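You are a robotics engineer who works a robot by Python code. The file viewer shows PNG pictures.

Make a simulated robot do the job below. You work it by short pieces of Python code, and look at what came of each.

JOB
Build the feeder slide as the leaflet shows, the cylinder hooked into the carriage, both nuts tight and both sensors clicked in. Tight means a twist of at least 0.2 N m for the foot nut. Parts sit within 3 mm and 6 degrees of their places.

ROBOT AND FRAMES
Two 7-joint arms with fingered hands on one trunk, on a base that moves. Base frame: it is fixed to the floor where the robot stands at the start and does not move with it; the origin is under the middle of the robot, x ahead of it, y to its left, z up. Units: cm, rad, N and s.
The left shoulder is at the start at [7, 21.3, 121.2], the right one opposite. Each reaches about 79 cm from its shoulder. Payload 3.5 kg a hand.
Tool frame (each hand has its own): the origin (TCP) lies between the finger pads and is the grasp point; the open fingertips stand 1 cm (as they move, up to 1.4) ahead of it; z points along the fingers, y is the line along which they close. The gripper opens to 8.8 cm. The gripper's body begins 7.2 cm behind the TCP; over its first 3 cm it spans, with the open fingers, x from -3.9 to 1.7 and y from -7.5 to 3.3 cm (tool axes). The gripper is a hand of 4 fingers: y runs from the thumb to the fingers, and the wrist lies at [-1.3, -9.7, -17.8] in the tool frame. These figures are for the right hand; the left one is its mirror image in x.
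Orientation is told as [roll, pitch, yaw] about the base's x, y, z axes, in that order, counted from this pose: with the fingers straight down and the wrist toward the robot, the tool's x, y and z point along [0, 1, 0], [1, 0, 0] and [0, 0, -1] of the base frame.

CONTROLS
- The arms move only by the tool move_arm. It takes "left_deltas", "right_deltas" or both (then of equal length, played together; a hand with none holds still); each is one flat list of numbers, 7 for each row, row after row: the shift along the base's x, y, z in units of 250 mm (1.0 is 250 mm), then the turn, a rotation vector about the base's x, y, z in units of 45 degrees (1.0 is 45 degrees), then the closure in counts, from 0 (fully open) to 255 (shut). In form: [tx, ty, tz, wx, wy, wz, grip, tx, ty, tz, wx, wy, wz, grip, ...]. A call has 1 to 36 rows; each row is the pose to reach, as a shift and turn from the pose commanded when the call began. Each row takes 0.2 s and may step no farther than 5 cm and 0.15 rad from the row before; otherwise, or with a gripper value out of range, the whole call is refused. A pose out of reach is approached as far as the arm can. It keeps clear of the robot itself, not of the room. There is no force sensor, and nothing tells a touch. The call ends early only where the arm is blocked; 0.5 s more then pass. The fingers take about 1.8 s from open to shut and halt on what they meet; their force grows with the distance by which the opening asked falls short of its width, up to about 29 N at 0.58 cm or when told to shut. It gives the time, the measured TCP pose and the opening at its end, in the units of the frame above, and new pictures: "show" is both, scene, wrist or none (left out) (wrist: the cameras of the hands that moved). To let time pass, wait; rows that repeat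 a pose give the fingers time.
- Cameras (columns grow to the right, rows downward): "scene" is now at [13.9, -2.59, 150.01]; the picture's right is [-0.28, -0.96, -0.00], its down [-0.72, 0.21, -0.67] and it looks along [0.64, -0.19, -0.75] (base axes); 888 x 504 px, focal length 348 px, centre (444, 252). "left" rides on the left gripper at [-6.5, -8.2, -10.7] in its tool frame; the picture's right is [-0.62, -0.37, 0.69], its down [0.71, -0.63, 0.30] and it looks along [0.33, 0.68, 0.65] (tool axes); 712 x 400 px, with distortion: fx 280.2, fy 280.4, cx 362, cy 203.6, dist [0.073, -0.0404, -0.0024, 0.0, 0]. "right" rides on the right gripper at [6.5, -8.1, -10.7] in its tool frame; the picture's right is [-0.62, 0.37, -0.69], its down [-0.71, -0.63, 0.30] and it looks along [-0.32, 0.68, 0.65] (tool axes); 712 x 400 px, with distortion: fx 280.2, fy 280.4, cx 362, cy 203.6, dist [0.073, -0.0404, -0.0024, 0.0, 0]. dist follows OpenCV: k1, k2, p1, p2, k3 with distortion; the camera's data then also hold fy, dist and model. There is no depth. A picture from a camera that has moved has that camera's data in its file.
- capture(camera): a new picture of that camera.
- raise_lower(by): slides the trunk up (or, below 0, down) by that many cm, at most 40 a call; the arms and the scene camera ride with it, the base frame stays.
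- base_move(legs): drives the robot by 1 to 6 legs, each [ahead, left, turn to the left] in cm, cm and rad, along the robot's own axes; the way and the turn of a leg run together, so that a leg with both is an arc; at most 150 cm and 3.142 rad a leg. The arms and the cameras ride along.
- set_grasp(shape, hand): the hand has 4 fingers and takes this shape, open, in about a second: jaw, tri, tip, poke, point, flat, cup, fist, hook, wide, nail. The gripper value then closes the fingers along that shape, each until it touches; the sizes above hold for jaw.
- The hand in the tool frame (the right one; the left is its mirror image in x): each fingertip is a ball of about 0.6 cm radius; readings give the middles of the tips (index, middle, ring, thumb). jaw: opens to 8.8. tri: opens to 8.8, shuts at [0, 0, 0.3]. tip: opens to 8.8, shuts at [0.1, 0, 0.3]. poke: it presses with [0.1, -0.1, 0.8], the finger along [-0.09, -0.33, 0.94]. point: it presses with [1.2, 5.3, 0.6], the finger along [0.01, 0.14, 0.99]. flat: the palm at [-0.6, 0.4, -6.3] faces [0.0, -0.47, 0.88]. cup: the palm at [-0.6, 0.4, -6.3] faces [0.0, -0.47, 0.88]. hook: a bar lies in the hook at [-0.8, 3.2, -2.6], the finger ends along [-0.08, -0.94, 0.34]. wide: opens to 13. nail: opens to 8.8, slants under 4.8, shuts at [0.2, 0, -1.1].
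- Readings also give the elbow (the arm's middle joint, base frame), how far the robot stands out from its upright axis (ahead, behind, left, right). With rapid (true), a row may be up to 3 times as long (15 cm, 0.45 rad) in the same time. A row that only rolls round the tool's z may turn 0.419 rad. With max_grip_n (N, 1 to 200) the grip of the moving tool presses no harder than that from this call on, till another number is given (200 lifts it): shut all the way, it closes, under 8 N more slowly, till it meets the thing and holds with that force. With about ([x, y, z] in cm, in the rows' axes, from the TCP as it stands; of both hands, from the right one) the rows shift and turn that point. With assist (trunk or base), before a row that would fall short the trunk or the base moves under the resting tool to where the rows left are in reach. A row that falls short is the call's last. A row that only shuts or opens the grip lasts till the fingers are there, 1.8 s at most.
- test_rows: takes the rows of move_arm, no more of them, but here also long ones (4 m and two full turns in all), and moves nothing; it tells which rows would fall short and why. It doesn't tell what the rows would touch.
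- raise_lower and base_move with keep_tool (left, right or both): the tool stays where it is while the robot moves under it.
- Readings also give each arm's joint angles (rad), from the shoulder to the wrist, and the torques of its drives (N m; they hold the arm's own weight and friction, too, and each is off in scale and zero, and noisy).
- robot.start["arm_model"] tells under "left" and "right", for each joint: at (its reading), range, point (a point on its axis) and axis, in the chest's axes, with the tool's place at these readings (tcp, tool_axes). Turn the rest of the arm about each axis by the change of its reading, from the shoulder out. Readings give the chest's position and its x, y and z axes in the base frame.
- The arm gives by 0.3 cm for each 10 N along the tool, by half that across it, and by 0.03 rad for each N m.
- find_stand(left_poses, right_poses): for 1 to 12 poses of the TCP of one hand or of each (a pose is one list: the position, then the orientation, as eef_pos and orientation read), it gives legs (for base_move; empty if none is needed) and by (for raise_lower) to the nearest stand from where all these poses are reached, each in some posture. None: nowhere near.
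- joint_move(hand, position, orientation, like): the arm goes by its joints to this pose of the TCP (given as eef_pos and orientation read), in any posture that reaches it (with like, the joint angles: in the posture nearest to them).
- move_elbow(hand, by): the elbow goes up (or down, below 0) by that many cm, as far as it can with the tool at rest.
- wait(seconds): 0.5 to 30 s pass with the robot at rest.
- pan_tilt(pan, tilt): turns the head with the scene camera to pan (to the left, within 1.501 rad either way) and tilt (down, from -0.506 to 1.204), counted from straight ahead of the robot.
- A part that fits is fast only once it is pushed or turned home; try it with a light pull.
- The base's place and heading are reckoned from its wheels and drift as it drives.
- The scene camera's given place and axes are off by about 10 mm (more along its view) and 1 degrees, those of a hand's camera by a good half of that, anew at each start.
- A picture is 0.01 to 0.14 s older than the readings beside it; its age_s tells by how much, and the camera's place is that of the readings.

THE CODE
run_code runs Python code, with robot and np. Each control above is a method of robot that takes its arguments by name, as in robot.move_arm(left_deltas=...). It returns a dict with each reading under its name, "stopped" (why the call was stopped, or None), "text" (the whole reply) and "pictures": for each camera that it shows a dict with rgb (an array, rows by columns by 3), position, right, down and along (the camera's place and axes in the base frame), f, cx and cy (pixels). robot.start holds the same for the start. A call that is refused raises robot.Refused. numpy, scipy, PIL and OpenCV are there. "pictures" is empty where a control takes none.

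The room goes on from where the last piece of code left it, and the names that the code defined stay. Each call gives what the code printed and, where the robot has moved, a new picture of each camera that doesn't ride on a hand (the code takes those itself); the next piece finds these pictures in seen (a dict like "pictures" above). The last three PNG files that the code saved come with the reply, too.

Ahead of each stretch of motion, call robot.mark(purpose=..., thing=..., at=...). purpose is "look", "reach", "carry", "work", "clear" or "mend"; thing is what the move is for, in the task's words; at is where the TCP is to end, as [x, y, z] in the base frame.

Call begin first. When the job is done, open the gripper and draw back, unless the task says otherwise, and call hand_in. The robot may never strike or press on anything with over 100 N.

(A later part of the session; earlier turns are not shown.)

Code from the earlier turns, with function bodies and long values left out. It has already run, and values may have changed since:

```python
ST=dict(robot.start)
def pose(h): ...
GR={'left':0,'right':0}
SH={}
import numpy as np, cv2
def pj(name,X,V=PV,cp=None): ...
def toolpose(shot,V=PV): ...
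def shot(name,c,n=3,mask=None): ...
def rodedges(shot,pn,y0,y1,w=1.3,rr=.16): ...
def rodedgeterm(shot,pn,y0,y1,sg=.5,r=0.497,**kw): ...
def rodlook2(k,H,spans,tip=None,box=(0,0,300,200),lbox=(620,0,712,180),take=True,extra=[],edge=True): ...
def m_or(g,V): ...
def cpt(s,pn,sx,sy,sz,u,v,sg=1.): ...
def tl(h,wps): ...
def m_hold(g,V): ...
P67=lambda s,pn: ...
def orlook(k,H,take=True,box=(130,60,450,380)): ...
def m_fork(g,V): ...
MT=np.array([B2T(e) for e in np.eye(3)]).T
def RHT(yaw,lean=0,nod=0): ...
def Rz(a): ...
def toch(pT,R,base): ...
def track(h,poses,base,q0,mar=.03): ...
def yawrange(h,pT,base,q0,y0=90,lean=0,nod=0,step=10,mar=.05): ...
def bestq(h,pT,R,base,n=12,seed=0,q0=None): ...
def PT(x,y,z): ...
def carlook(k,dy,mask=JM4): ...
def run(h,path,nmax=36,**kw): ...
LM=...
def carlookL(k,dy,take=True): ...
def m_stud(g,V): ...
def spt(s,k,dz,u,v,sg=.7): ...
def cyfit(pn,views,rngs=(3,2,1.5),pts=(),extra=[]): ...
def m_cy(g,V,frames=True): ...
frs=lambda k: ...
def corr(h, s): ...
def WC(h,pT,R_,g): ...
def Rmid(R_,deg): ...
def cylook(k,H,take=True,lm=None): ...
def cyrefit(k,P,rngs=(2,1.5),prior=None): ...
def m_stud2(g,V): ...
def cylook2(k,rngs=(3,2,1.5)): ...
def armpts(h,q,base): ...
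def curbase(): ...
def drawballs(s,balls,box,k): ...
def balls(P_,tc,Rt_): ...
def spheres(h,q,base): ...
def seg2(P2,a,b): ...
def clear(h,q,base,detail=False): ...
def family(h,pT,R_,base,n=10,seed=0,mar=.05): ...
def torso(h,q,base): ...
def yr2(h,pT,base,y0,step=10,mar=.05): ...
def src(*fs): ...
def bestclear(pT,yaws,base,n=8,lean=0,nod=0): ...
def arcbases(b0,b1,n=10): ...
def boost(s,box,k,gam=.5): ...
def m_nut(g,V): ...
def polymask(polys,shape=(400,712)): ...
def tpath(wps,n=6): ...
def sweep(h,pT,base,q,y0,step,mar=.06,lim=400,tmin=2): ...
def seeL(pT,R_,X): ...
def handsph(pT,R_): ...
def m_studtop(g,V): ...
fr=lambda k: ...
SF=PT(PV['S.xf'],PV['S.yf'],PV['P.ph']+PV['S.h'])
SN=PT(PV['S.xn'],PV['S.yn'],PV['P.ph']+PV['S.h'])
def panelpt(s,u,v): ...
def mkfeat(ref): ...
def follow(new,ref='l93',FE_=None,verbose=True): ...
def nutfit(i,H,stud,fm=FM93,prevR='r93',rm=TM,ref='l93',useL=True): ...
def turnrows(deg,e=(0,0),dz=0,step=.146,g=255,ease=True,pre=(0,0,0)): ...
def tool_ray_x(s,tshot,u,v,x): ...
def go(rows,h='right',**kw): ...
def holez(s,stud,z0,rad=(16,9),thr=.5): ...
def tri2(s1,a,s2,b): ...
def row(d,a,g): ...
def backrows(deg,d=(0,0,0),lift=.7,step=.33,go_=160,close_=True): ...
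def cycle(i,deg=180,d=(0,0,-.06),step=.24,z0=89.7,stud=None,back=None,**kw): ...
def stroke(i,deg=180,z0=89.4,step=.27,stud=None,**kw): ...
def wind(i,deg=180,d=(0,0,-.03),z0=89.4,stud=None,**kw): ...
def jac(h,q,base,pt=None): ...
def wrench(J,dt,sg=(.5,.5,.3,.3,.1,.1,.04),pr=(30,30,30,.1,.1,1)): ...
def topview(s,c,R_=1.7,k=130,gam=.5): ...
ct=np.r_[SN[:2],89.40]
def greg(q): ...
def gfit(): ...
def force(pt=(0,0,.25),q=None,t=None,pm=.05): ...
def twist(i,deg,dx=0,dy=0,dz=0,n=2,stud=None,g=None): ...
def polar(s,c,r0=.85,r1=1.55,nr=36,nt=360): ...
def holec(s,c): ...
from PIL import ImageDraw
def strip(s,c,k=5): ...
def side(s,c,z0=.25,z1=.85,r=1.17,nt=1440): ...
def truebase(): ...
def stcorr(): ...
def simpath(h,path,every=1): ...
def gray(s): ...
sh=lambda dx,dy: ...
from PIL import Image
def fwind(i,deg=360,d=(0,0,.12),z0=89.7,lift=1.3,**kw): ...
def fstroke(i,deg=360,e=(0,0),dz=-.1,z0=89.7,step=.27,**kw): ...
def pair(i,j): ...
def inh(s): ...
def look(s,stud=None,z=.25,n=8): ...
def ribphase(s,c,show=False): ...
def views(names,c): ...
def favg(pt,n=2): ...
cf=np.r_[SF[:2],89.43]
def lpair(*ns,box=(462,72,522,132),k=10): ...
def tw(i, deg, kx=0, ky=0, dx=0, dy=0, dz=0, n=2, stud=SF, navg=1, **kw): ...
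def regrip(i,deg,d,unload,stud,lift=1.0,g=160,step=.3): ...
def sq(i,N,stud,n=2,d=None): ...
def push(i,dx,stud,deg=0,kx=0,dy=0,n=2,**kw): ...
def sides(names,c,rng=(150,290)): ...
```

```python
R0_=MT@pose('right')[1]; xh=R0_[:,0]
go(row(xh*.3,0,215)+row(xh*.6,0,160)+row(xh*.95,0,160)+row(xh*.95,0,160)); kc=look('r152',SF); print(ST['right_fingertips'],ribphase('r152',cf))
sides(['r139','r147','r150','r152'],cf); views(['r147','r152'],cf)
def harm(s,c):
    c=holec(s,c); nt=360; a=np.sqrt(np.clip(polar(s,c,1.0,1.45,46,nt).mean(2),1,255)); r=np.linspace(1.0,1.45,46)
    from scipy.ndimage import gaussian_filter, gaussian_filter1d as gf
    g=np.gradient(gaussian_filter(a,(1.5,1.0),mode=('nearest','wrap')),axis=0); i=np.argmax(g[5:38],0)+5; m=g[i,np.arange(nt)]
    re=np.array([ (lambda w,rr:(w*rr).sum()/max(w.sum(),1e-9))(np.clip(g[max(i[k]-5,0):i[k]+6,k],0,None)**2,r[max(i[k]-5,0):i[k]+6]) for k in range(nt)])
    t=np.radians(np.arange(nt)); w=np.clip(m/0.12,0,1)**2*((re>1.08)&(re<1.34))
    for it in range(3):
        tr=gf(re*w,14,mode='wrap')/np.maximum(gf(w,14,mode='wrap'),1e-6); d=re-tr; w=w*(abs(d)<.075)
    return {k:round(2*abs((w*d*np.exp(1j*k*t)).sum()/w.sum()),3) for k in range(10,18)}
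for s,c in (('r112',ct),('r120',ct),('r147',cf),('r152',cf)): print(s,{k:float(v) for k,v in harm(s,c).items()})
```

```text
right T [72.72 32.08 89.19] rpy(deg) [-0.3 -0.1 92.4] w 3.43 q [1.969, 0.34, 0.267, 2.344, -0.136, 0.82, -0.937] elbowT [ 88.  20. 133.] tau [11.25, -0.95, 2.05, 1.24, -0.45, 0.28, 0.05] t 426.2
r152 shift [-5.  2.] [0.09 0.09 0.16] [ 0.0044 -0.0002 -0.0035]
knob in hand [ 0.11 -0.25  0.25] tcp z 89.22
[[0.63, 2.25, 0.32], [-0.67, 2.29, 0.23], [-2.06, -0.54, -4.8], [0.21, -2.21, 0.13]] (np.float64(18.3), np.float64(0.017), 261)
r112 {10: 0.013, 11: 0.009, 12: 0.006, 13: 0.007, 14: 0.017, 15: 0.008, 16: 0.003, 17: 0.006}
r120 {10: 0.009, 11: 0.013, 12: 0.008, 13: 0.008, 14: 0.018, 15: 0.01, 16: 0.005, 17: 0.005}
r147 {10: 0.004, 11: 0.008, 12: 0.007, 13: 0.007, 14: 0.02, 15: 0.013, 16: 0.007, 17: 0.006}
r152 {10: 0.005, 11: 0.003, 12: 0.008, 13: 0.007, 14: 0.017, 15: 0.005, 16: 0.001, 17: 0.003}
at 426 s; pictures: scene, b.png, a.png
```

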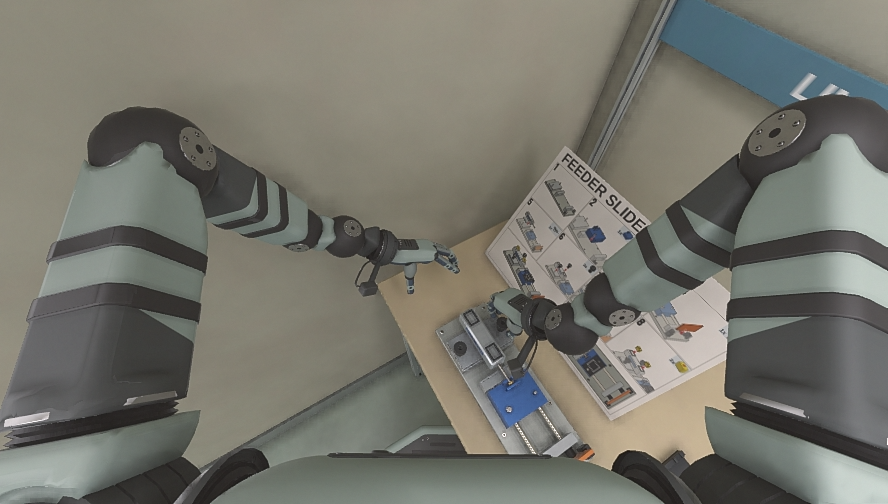

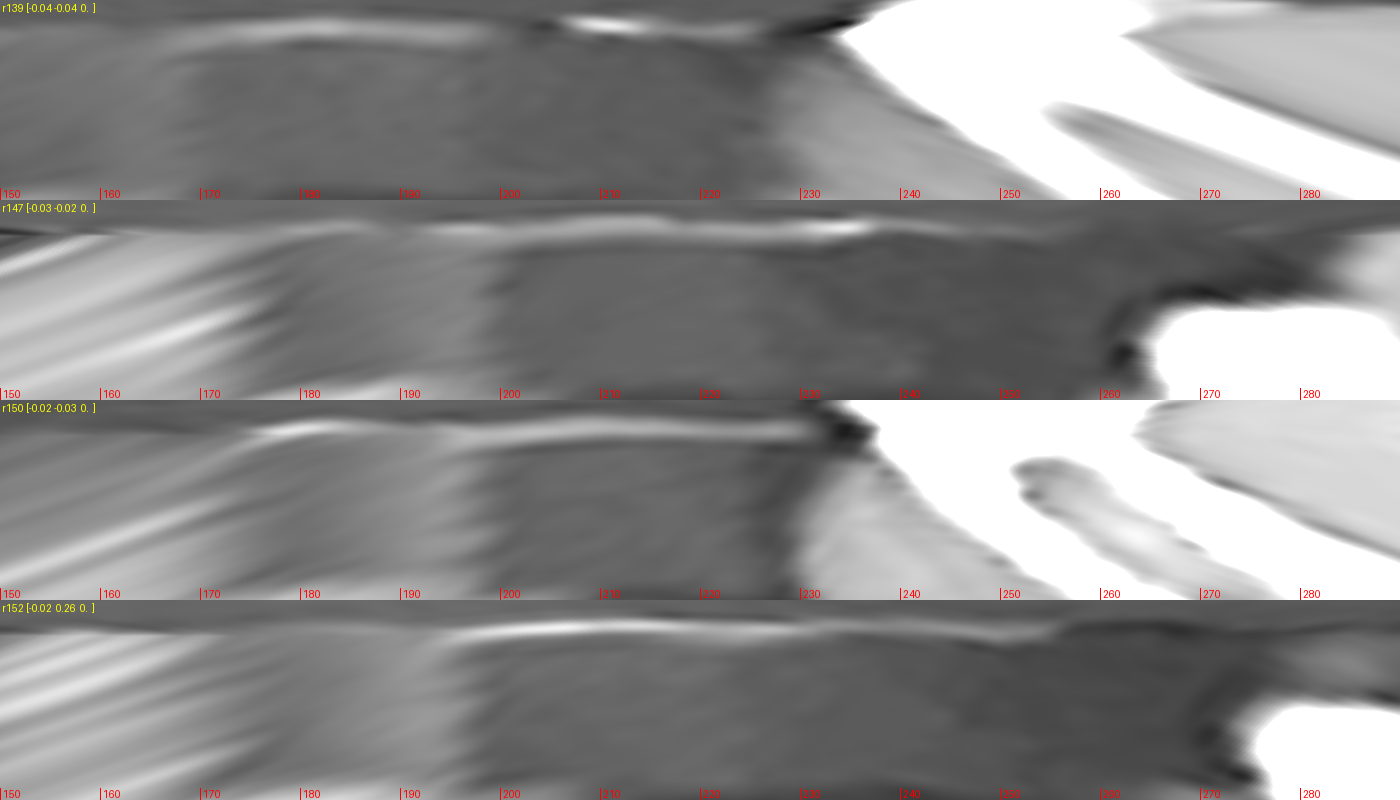

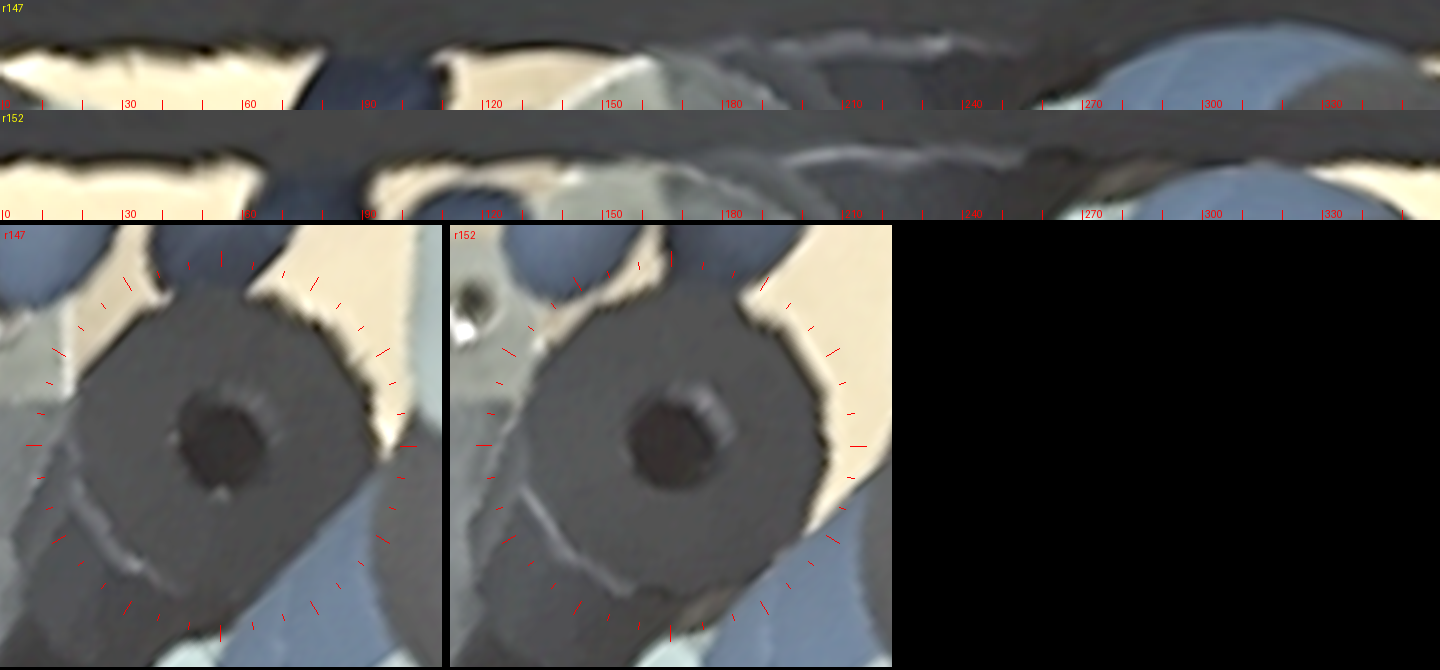

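```python
def knobin(s,stud):
    Rt,ot=toolpose(s); c=holec(s,np.r_[stud[:2],89.43]); return Rt.T@(np.r_[c[:2],ot[2]-.3]-ot)
def mv(i,dx,dy,stud,deg=0,kx=0,ky=0,n=2,g=None,dz=0,**kw):
    g=GR['right'] if g is None else g
    R0_=MT@pose('right')[1]; e=R0_[:,0]*kx+R0_[:,1]*ky; rows=[]
    for k in range(1,n+1):
        Q=Rz(-np.radians(deg)*k/n); rows+=row(Q@(R0_[:,0]*dx+R0_[:,1]*dy)*k/n+(np.eye(3)-Q)@e+[0,0,dz*k/n],-np.radians(deg)*k/n,g)
    go(rows,**kw); look(f'r{i}',stud); kc=knobin(f'r{i}',stud); t=np.array(ST['right_fingertips']); w=force(kc)
    print('knob',kc.round(2),'tips',t.tolist(),'alpha',[round(float(np.degrees(np.arctan2(p[0]-kc[0],abs(p[1]-kc[1]))))) for p in t],'dist',np.linalg.norm(t[:,:2]-kc[:2],axis=1).round(2),'rib',[float(x) for x in ribphase(f'r{i}',np.r_[stud[:2],89.43])])
    return kc,w
force(knobin('r152',SF)); print(knobin('r152',SF))
R0_=MT@pose('right')[1]; go(row(R0_[:,0]*.8-R0_[:,1]*.3,0,160)+row(R0_[:,0]*.8-R0_[:,1]*1.0,0,160)+row(R0_[:,0]*.8-R0_[:,1]*1.7,0,160))
look('r153',SF); kc=knobin('r153',SF); print(kc,ST['right_fingertips']); force(kc); views(['r152','r153'],cf)
```

```text
dtau [ 0.51 -0.08  0.23  0.32  0.01  0.04 -0.  ] wrench [-0.28 -0.99 -2.25  0.01 -0.   -0.  ] sd [0.51 1.31 2.31 0.1  0.05 0.05]
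[0.12008555 0.0153311  0.29946775]
right T [71.84 30.47 89.29] rpy(deg) [-0.4 -0.4 92.4] w 3.69 q [1.946, 0.365, 0.255, 2.398, -0.188, 0.888, -1.014] elbowT [ 89.  20. 132.] tau [7.95, -0.59, 0.46, 5.46, 0.27, -0.42, -0.03] t 427.3
r153 shift [-7.  -0.5] [0.2  0.06 0.16] [ 0.0021 -0.0021 -0.0038]
knob in hand [-0.72  1.36  0.27] tcp z 89.31
[-0.71649403  1.32150543  0.31787537] [[0.86, 2.26, 0.35], [-0.71, 2.88, 0.35], [-2.01, -0.55, -4.74], [0.05, -2.32, 0.24]]
dtau [-2.41  0.33 -1.29  4.1   0.75 -0.64 -0.08] wrench [ 0.58 -9.89 -6.69 -0.03 -0.01 -0.08] sd [0.48 1.31 2.12 0.1  0.05 0.05]
at 427 s; pictures: scene, a.png
```

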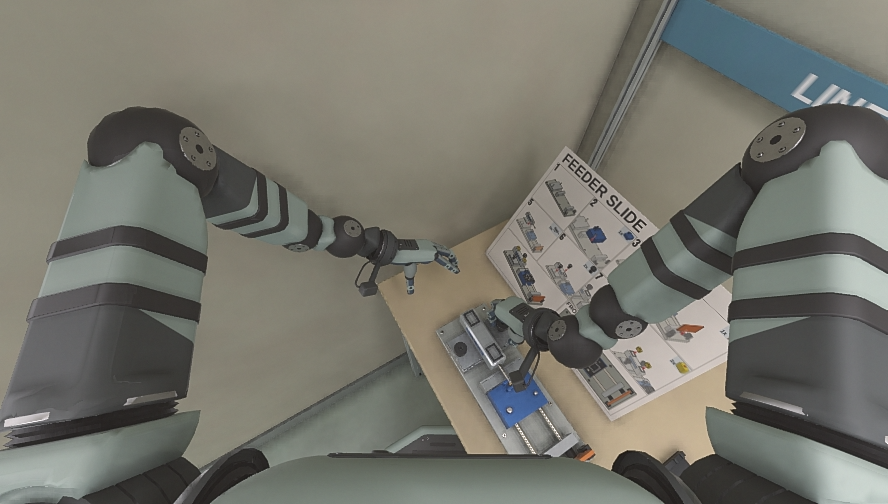

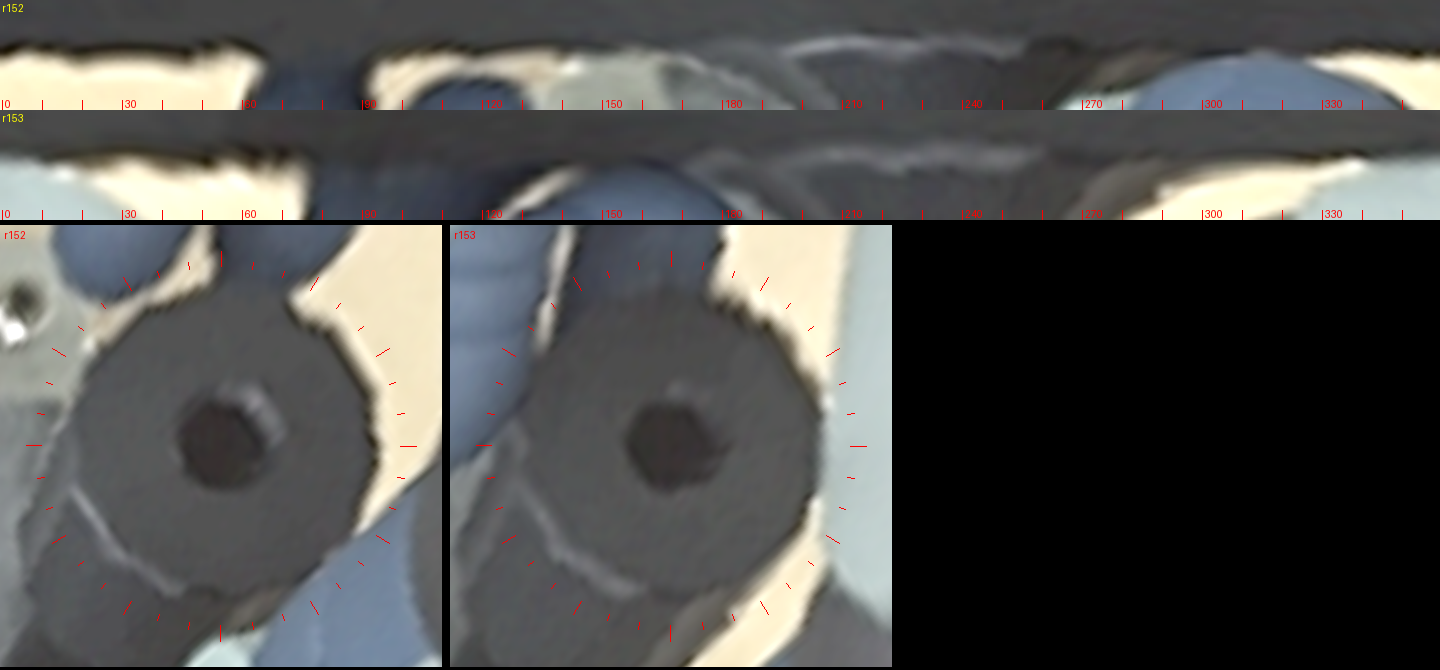

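```python
kc,w=mv(154,0,0,SF,deg=20,kx=-.72,ky=1.715-.39,n=4); w=favg(kc,1); print(ST['right_fingertips']); views(['r153','r154'],cf)
```

```text
right T [71.38 31.15 89.33] rpy(deg) [ 0.  -0.5 72.7] w 3.49 q [1.958, -0.056, 0.445, 2.407, 0.635, 1.025, 0.332] elbowT [ 78.  27. 133.] tau [6.49, 1.07, -1.07, 8.75, 0.5, -2.06, -0.12] t 428.6
r154 shift [-3.  -0.5] [ 0.09 -0.01  0.08] [0.0032 0.0017 0.0013]
knob in hand [-0.96  1.11  0.26] tcp z 89.28
dtau [-3.75  0.63 -2.2   7.75  0.23 -2.46 -0.17] wrench [ -4.51 -17.81  -8.16  -0.01   0.    -0.04] sd [0.4  1.18 2.02 0.1  0.05 0.06]
knob [-0.92  1.04  0.31] tips [[0.69, 2.33, 0.31], [-0.64, 2.54, 0.5], [-2.01, -0.55, -4.74], [0.05, -2.32, 0.24]] alpha [51, 11, -34, 16] dist [2.07 1.53 1.93 3.5 ] rib [22.9, 0.014, 129.0]
dtau [-3.85  0.29 -2.17  8.15  0.27 -2.54 -0.19] wrench [ -4.71 -18.83  -9.21  -0.01   0.    -0.06] sd [0.4  1.18 2.02 0.1  0.05 0.06]
[[0.69, 2.33, 0.31], [-0.69, 2.56, 0.48], [-2.01, -0.55, -4.74], [0.05, -2.32, 0.24]]
at 429 s; pictures: scene, a.png
```

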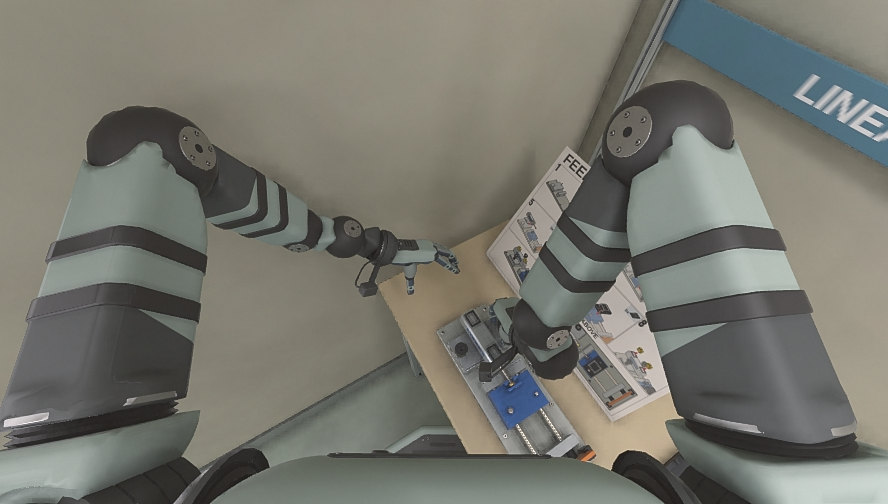

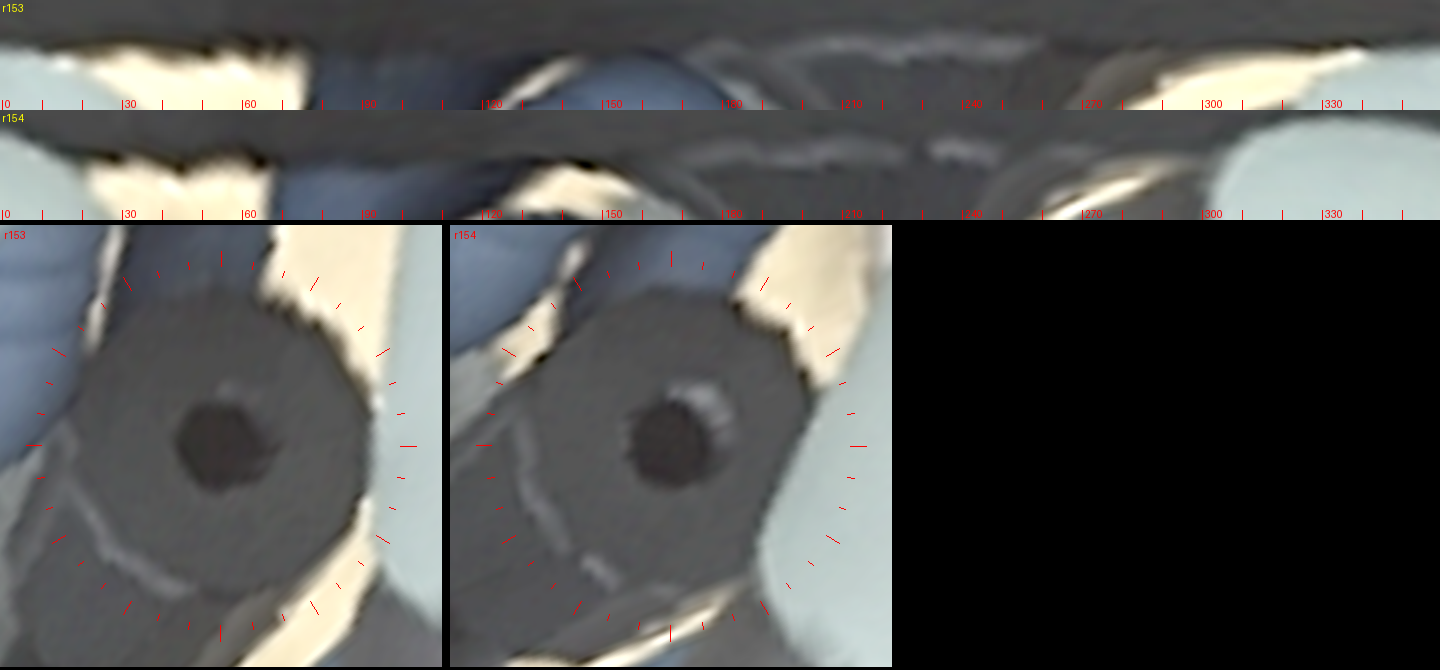

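```python
kc,w=mv(155,-.3,0,SF,deg=20,kx=-.92,ky=1.04,n=4); w=favg(kc,1); print(ST['right_fingertips']); views(['r154','r155'],cf); sides(['r139','r152','r154','r155'],cf,rng=(120,260))
```

```text
right T [71.98 31.47 89.28] rpy(deg) [-0.1 -0.5 52.8] w 3.42 q [1.866, -0.215, 0.613, 2.356, 1.216, 0.787, 1.14] elbowT [ 74.  30. 131.] tau [4.7, -0.26, 2.7, 8.92, -1.37, -1.03, -0.03] t 430.4
r155 shift [0.  1.5] [-0.03  0.03  0.08] [ 0.002  -0.0057  0.0002]
knob in hand [-0.36  0.79  0.26] tcp z 89.22
dtau [-5.11 -0.99  1.3   7.92 -2.07 -1.24 -0.08] wrench [ -2.82 -18.89  -7.89  -0.03   0.04   0.06] sd [0.46 1.19 1.89 0.1  0.05 0.05]
knob [-0.34  0.73  0.31] tips [[0.69, 2.33, 0.31], [-0.87, 2.35, 0.25], [-2.01, -0.55, -4.74], [0.05, -2.32, 0.24]] alpha [33, -18, -52, 7] dist [1.9  1.7  2.1  3.08] rib [11.1, 0.008, 217.0]
dtau [-4.82 -1.37  2.11  6.68 -2.17 -0.63 -0.04] wrench [ -0.09 -16.75  -6.29  -0.03   0.04   0.02] sd [0.46 1.18 1.89 0.1  0.05 0.05]
[[0.67, 2.36, 0.36], [-1.09, 1.78, 0.22], [-2.01, -0.55, -4.74], [0.05, -2.32, 0.24]]
at 431 s; pictures: scene, a.png, b.png
```

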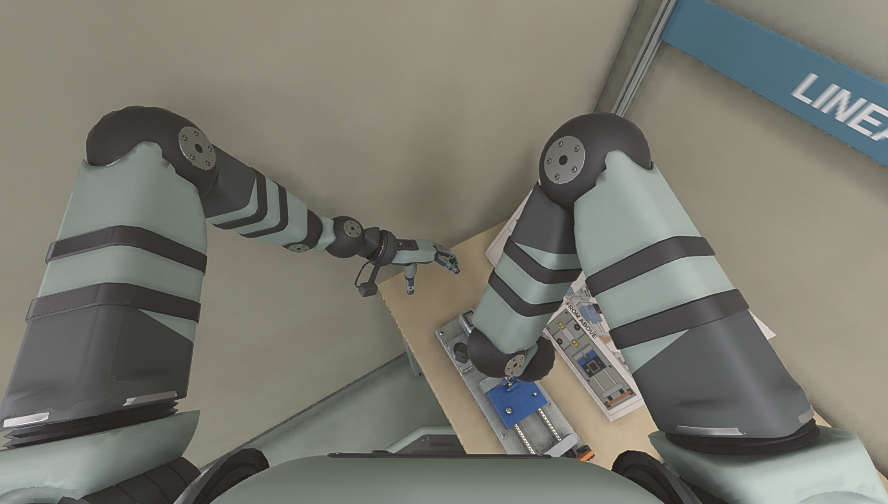

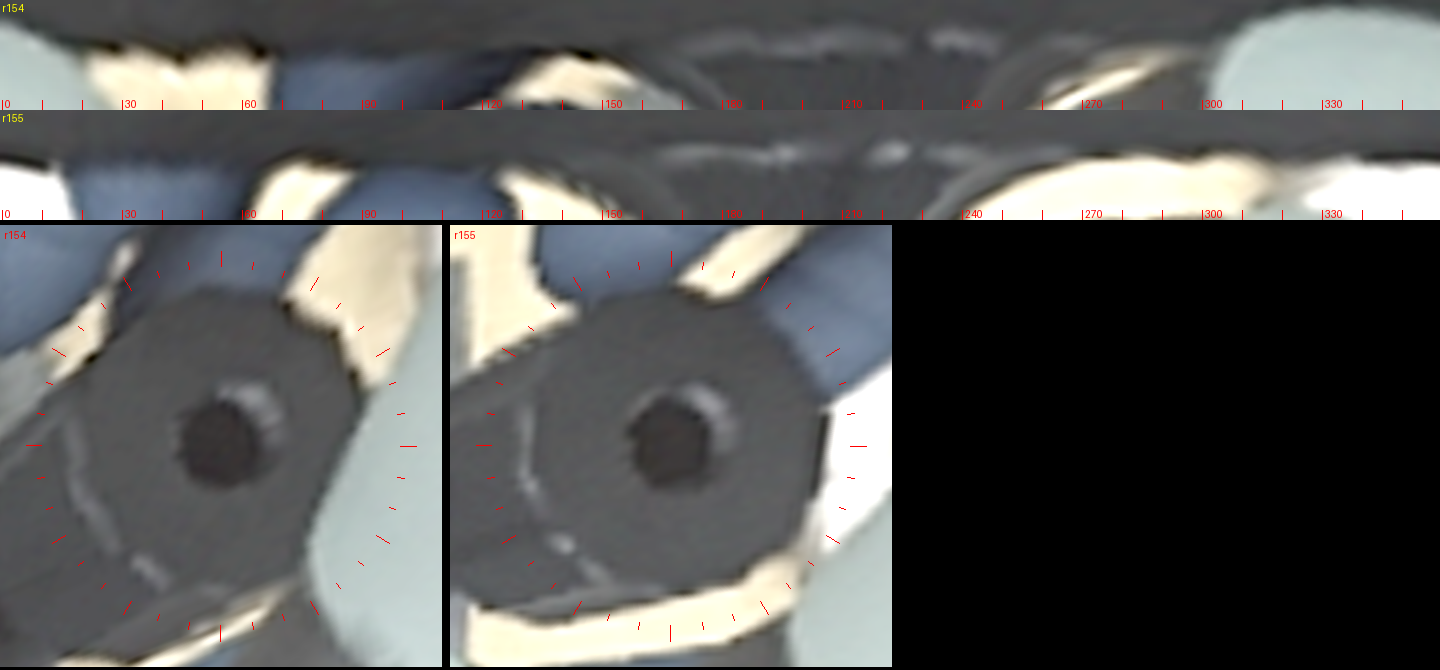

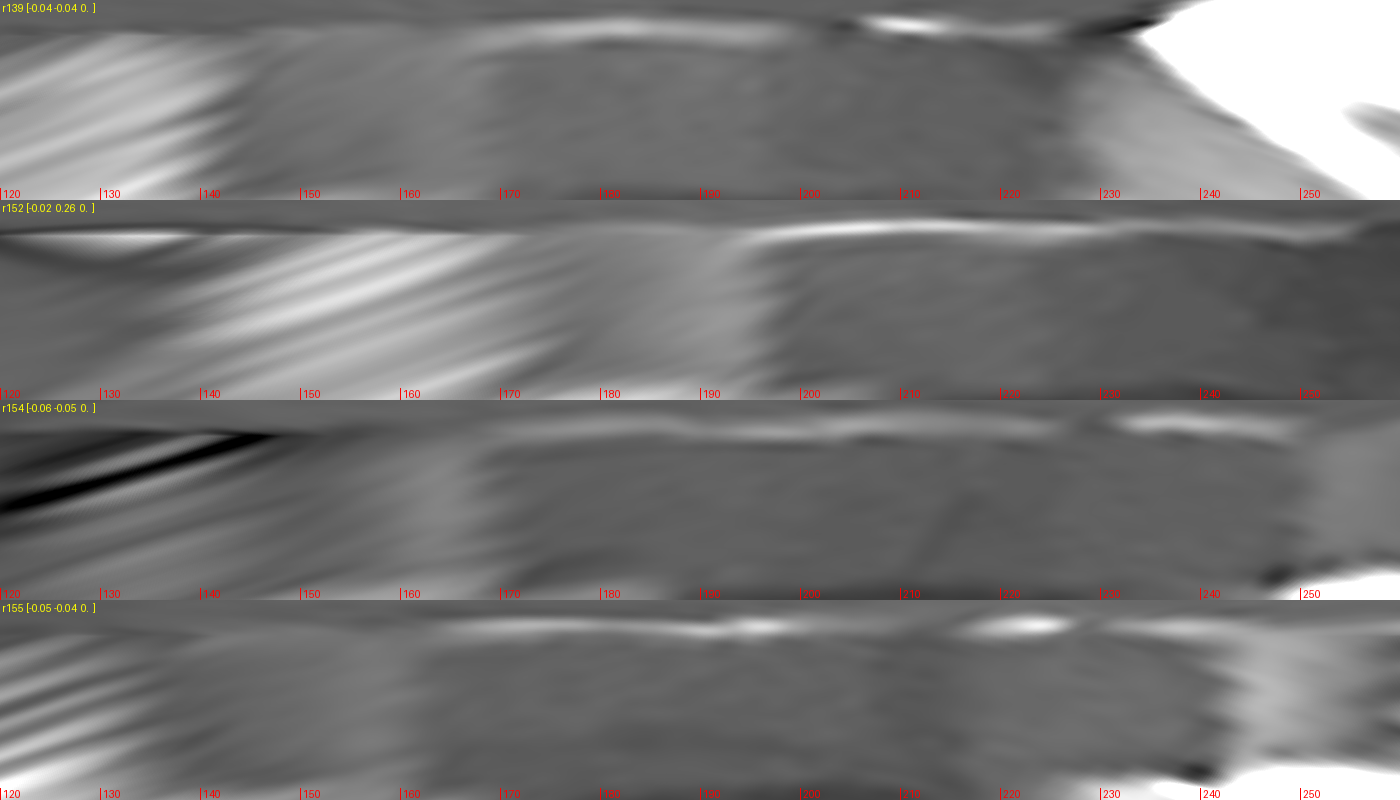

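```python
look('r156',SF); kc=knobin('r156',SF); print(kc,ribphase('r156',cf)); force(kc)
# commanded knob-in-hand is about (-0.42,1.72): go to centred
R0_=MT@pose('right')[1]; d=-R0_[:,0]*.35+R0_[:,1]*1.7
go(row(R0_[:,1]*.6,0,160)+row(R0_[:,1]*1.2,0,160)+row(d,0,160)+row(d,0,160)); look('r157',SF); kc=knobin('r157',SF); print(kc,ribphase('r157',cf),ST['right_fingertips']); force(kc)
sides(['r139','r155','r156','r157'],cf,rng=(120,260)); views(['r155','r156','r157'],cf)
```

```text
r156 shift [-3.   1.5] [0.09 0.02 0.09] [ 0.0017  0.0021 -0.0015]
knob in hand [0.16 0.85 0.26] tcp z 89.2
[0.18192255 0.78481888 0.30623961] (np.float64(9.0), np.float64(0.017), 239)
dtau [-4.52 -1.77  2.9   5.46 -2.26 -0.02  0.01] wrench [  2.59 -14.83  -4.97  -0.03   0.03   0.04] sd [0.48 1.2  1.89 0.1  0.05 0.05]
right T [72.93 32.02 89.28] rpy(deg) [-0.1  0.  52.5] w 3.13 q [1.883, -0.131, 0.604, 2.325, 1.127, 0.787, 0.988] elbowT [ 76.  29. 132.] tau [11.16, 0.8, 1.77, 1.14, 0.57, 0.32, 0.0] t 432.3
r157 shift [-2.5 -1.5] [ 0.08 -0.08  0.05] [ 0.003   0.0023 -0.0039]
knob in hand [ 0.21 -0.19  0.25] tcp z 89.2
[ 0.21808941 -0.24842659  0.30022319] (np.float64(8.6), np.float64(0.01), 260) [[0.67, 2.18, 0.35], [-0.62, 1.53, 0.1], [-2.01, -0.55, -4.74], [0.05, -2.32, 0.24]]
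dtau [ 0.88  0.18  0.2   0.39 -0.07  0.06 -0.05] wrench [ 0.17 -1.06 -1.71  0.02  0.   -0.07] sd [0.46 1.14 1.91 0.1  0.05 0.05]
at 432 s; pictures: scene, b.png, a.png
```

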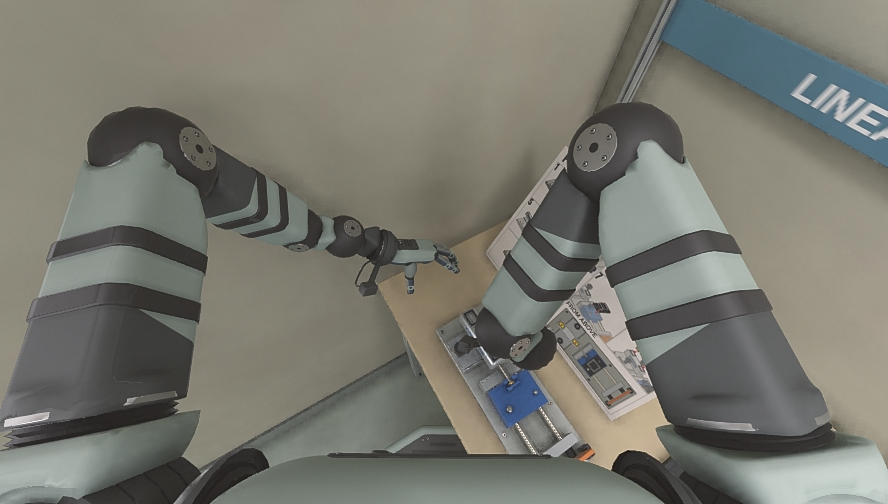

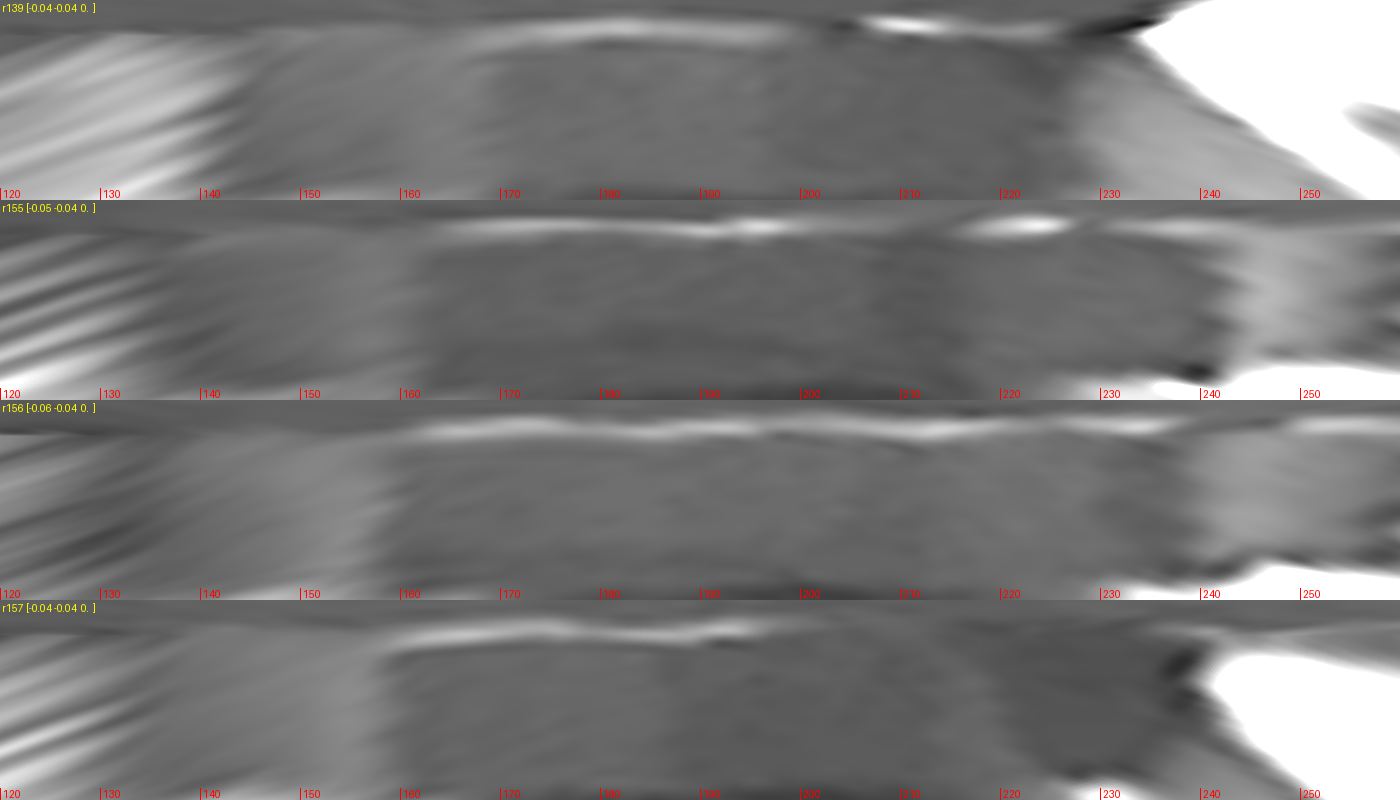

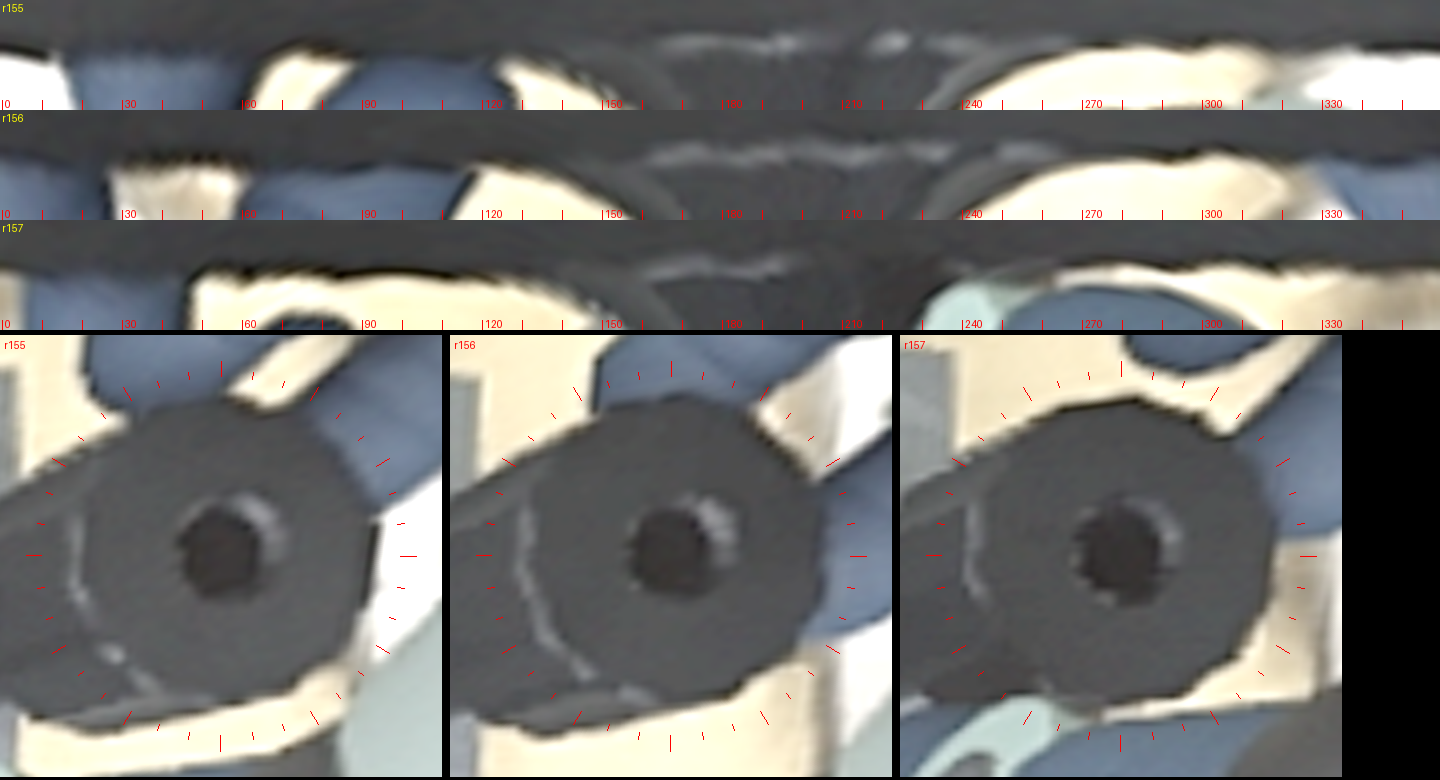

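```python
shot('l157','left',12,mask=LM); follow('l157'); 
for s in ['l136','l139','l140','l141','l142','l144','l145','l157']: print(s,holez(s,SF,89.42,rad=(8.5,4.6)),holez(s,SN,89.42))
W=Image.new('RGB',(1600,1300)); W.paste(boost('l139',(465,70,525,135),10,.6),(0,0)); W.paste(boost('l157',(465,70,525,135),10,.6),(600,0))
def ov(s,box,k,curves,gam=.6):
    im=boost(s,box,k,gam); d=ImageDraw.Draw(im)
    for P_,col in curves:
        uv=(pj(s,P_)-np.array(box[:2])+.5)*k
        for u,v in uv: d.ellipse([u-1,v-1,u+1,v+1],fill=col)
    return im
def circ(c,r,z,n=48): t=np.linspace(0,2*np.pi,n,endpoint=False); return np.c_[c[0]+r*np.cos(t),c[1]+r*np.sin(t),np.full(n,z)]
W.paste(ov('l157',(600,120,690,185),10,[(circ(SN,.75,86.24),(255,0,0)),(circ(SN,1.22,89.43),(0,255,0)),(circ(SN,1.22,88.33),(0,255,255))]),(0,650))
W.paste(ov('r157',(280,205,350,270+5),10,[(circ(SF,.75,86.24),(255,0,0)),(circ(SF,1.22,89.43),(0,255,0)),(circ(SF,1.22,88.33),(0,255,255))]).crop((0,0,700,650)),(900,650)); W.save('a.png')
ov('r156',(250,170,400,300),9,[(circ(SF,.75,86.24),(255,0,0)),(circ(SF,1.22,89.43),(0,255,0)),(circ(SF,1.22,88.33),(0,255,255))]).save('b.png')
```

```text
l157 follow n 16 res 0.11 1.45
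l136 (np.float64(89.455), array([ 0.64, -0.23]), array([491.42,  95.3 ])) (np.float64(89.435), array([ 2.13, -0.13]), array([641.08, 117.26]))
l139 (np.float64(89.42), array([ 0.99, -0.38]), array([492.35,  95.62])) (np.float64(89.43), array([ 1.94, -0.11]), array([641.86, 117.64]))
l140 (np.float64(89.425), array([ 1.1 , -0.42]), array([492.49,  95.35])) (np.float64(89.43), array([ 1.97, -0.17]), array([641.67, 117.26]))
l141 (np.float64(89.44), array([ 1.22, -0.48]), array([492.76,  94.83])) (np.float64(89.44), array([ 1.95, -0.12]), array([642.05, 116.69]))
l142 (np.float64(89.445), array([ 0.9 , -0.35]), array([492.37,  94.55])) (np.float64(89.435), array([ 1.8, -0.1]), array([641.43, 116.14]))
l144 (np.float64(89.43), array([ 1.11, -0.42]), array([492.59,  94.6 ])) (np.float64(89.435), array([ 2.08, -0.16]), array([641.21, 115.89]))
l145 (np.float64(89.455), array([ 0.84, -0.32]), array([492.32,  94.63])) (np.float64(89.435), array([ 1.88, -0.14]), array([641.73, 116.34]))
l157 (np.float64(89.405), array([ 0.89, -0.36]), array([492.14,  95.69])) (np.float64(89.43), array([ 1.72, -0.09]), array([640.71, 117.47]))
at 432 s; pictures: a.png, b.png
```

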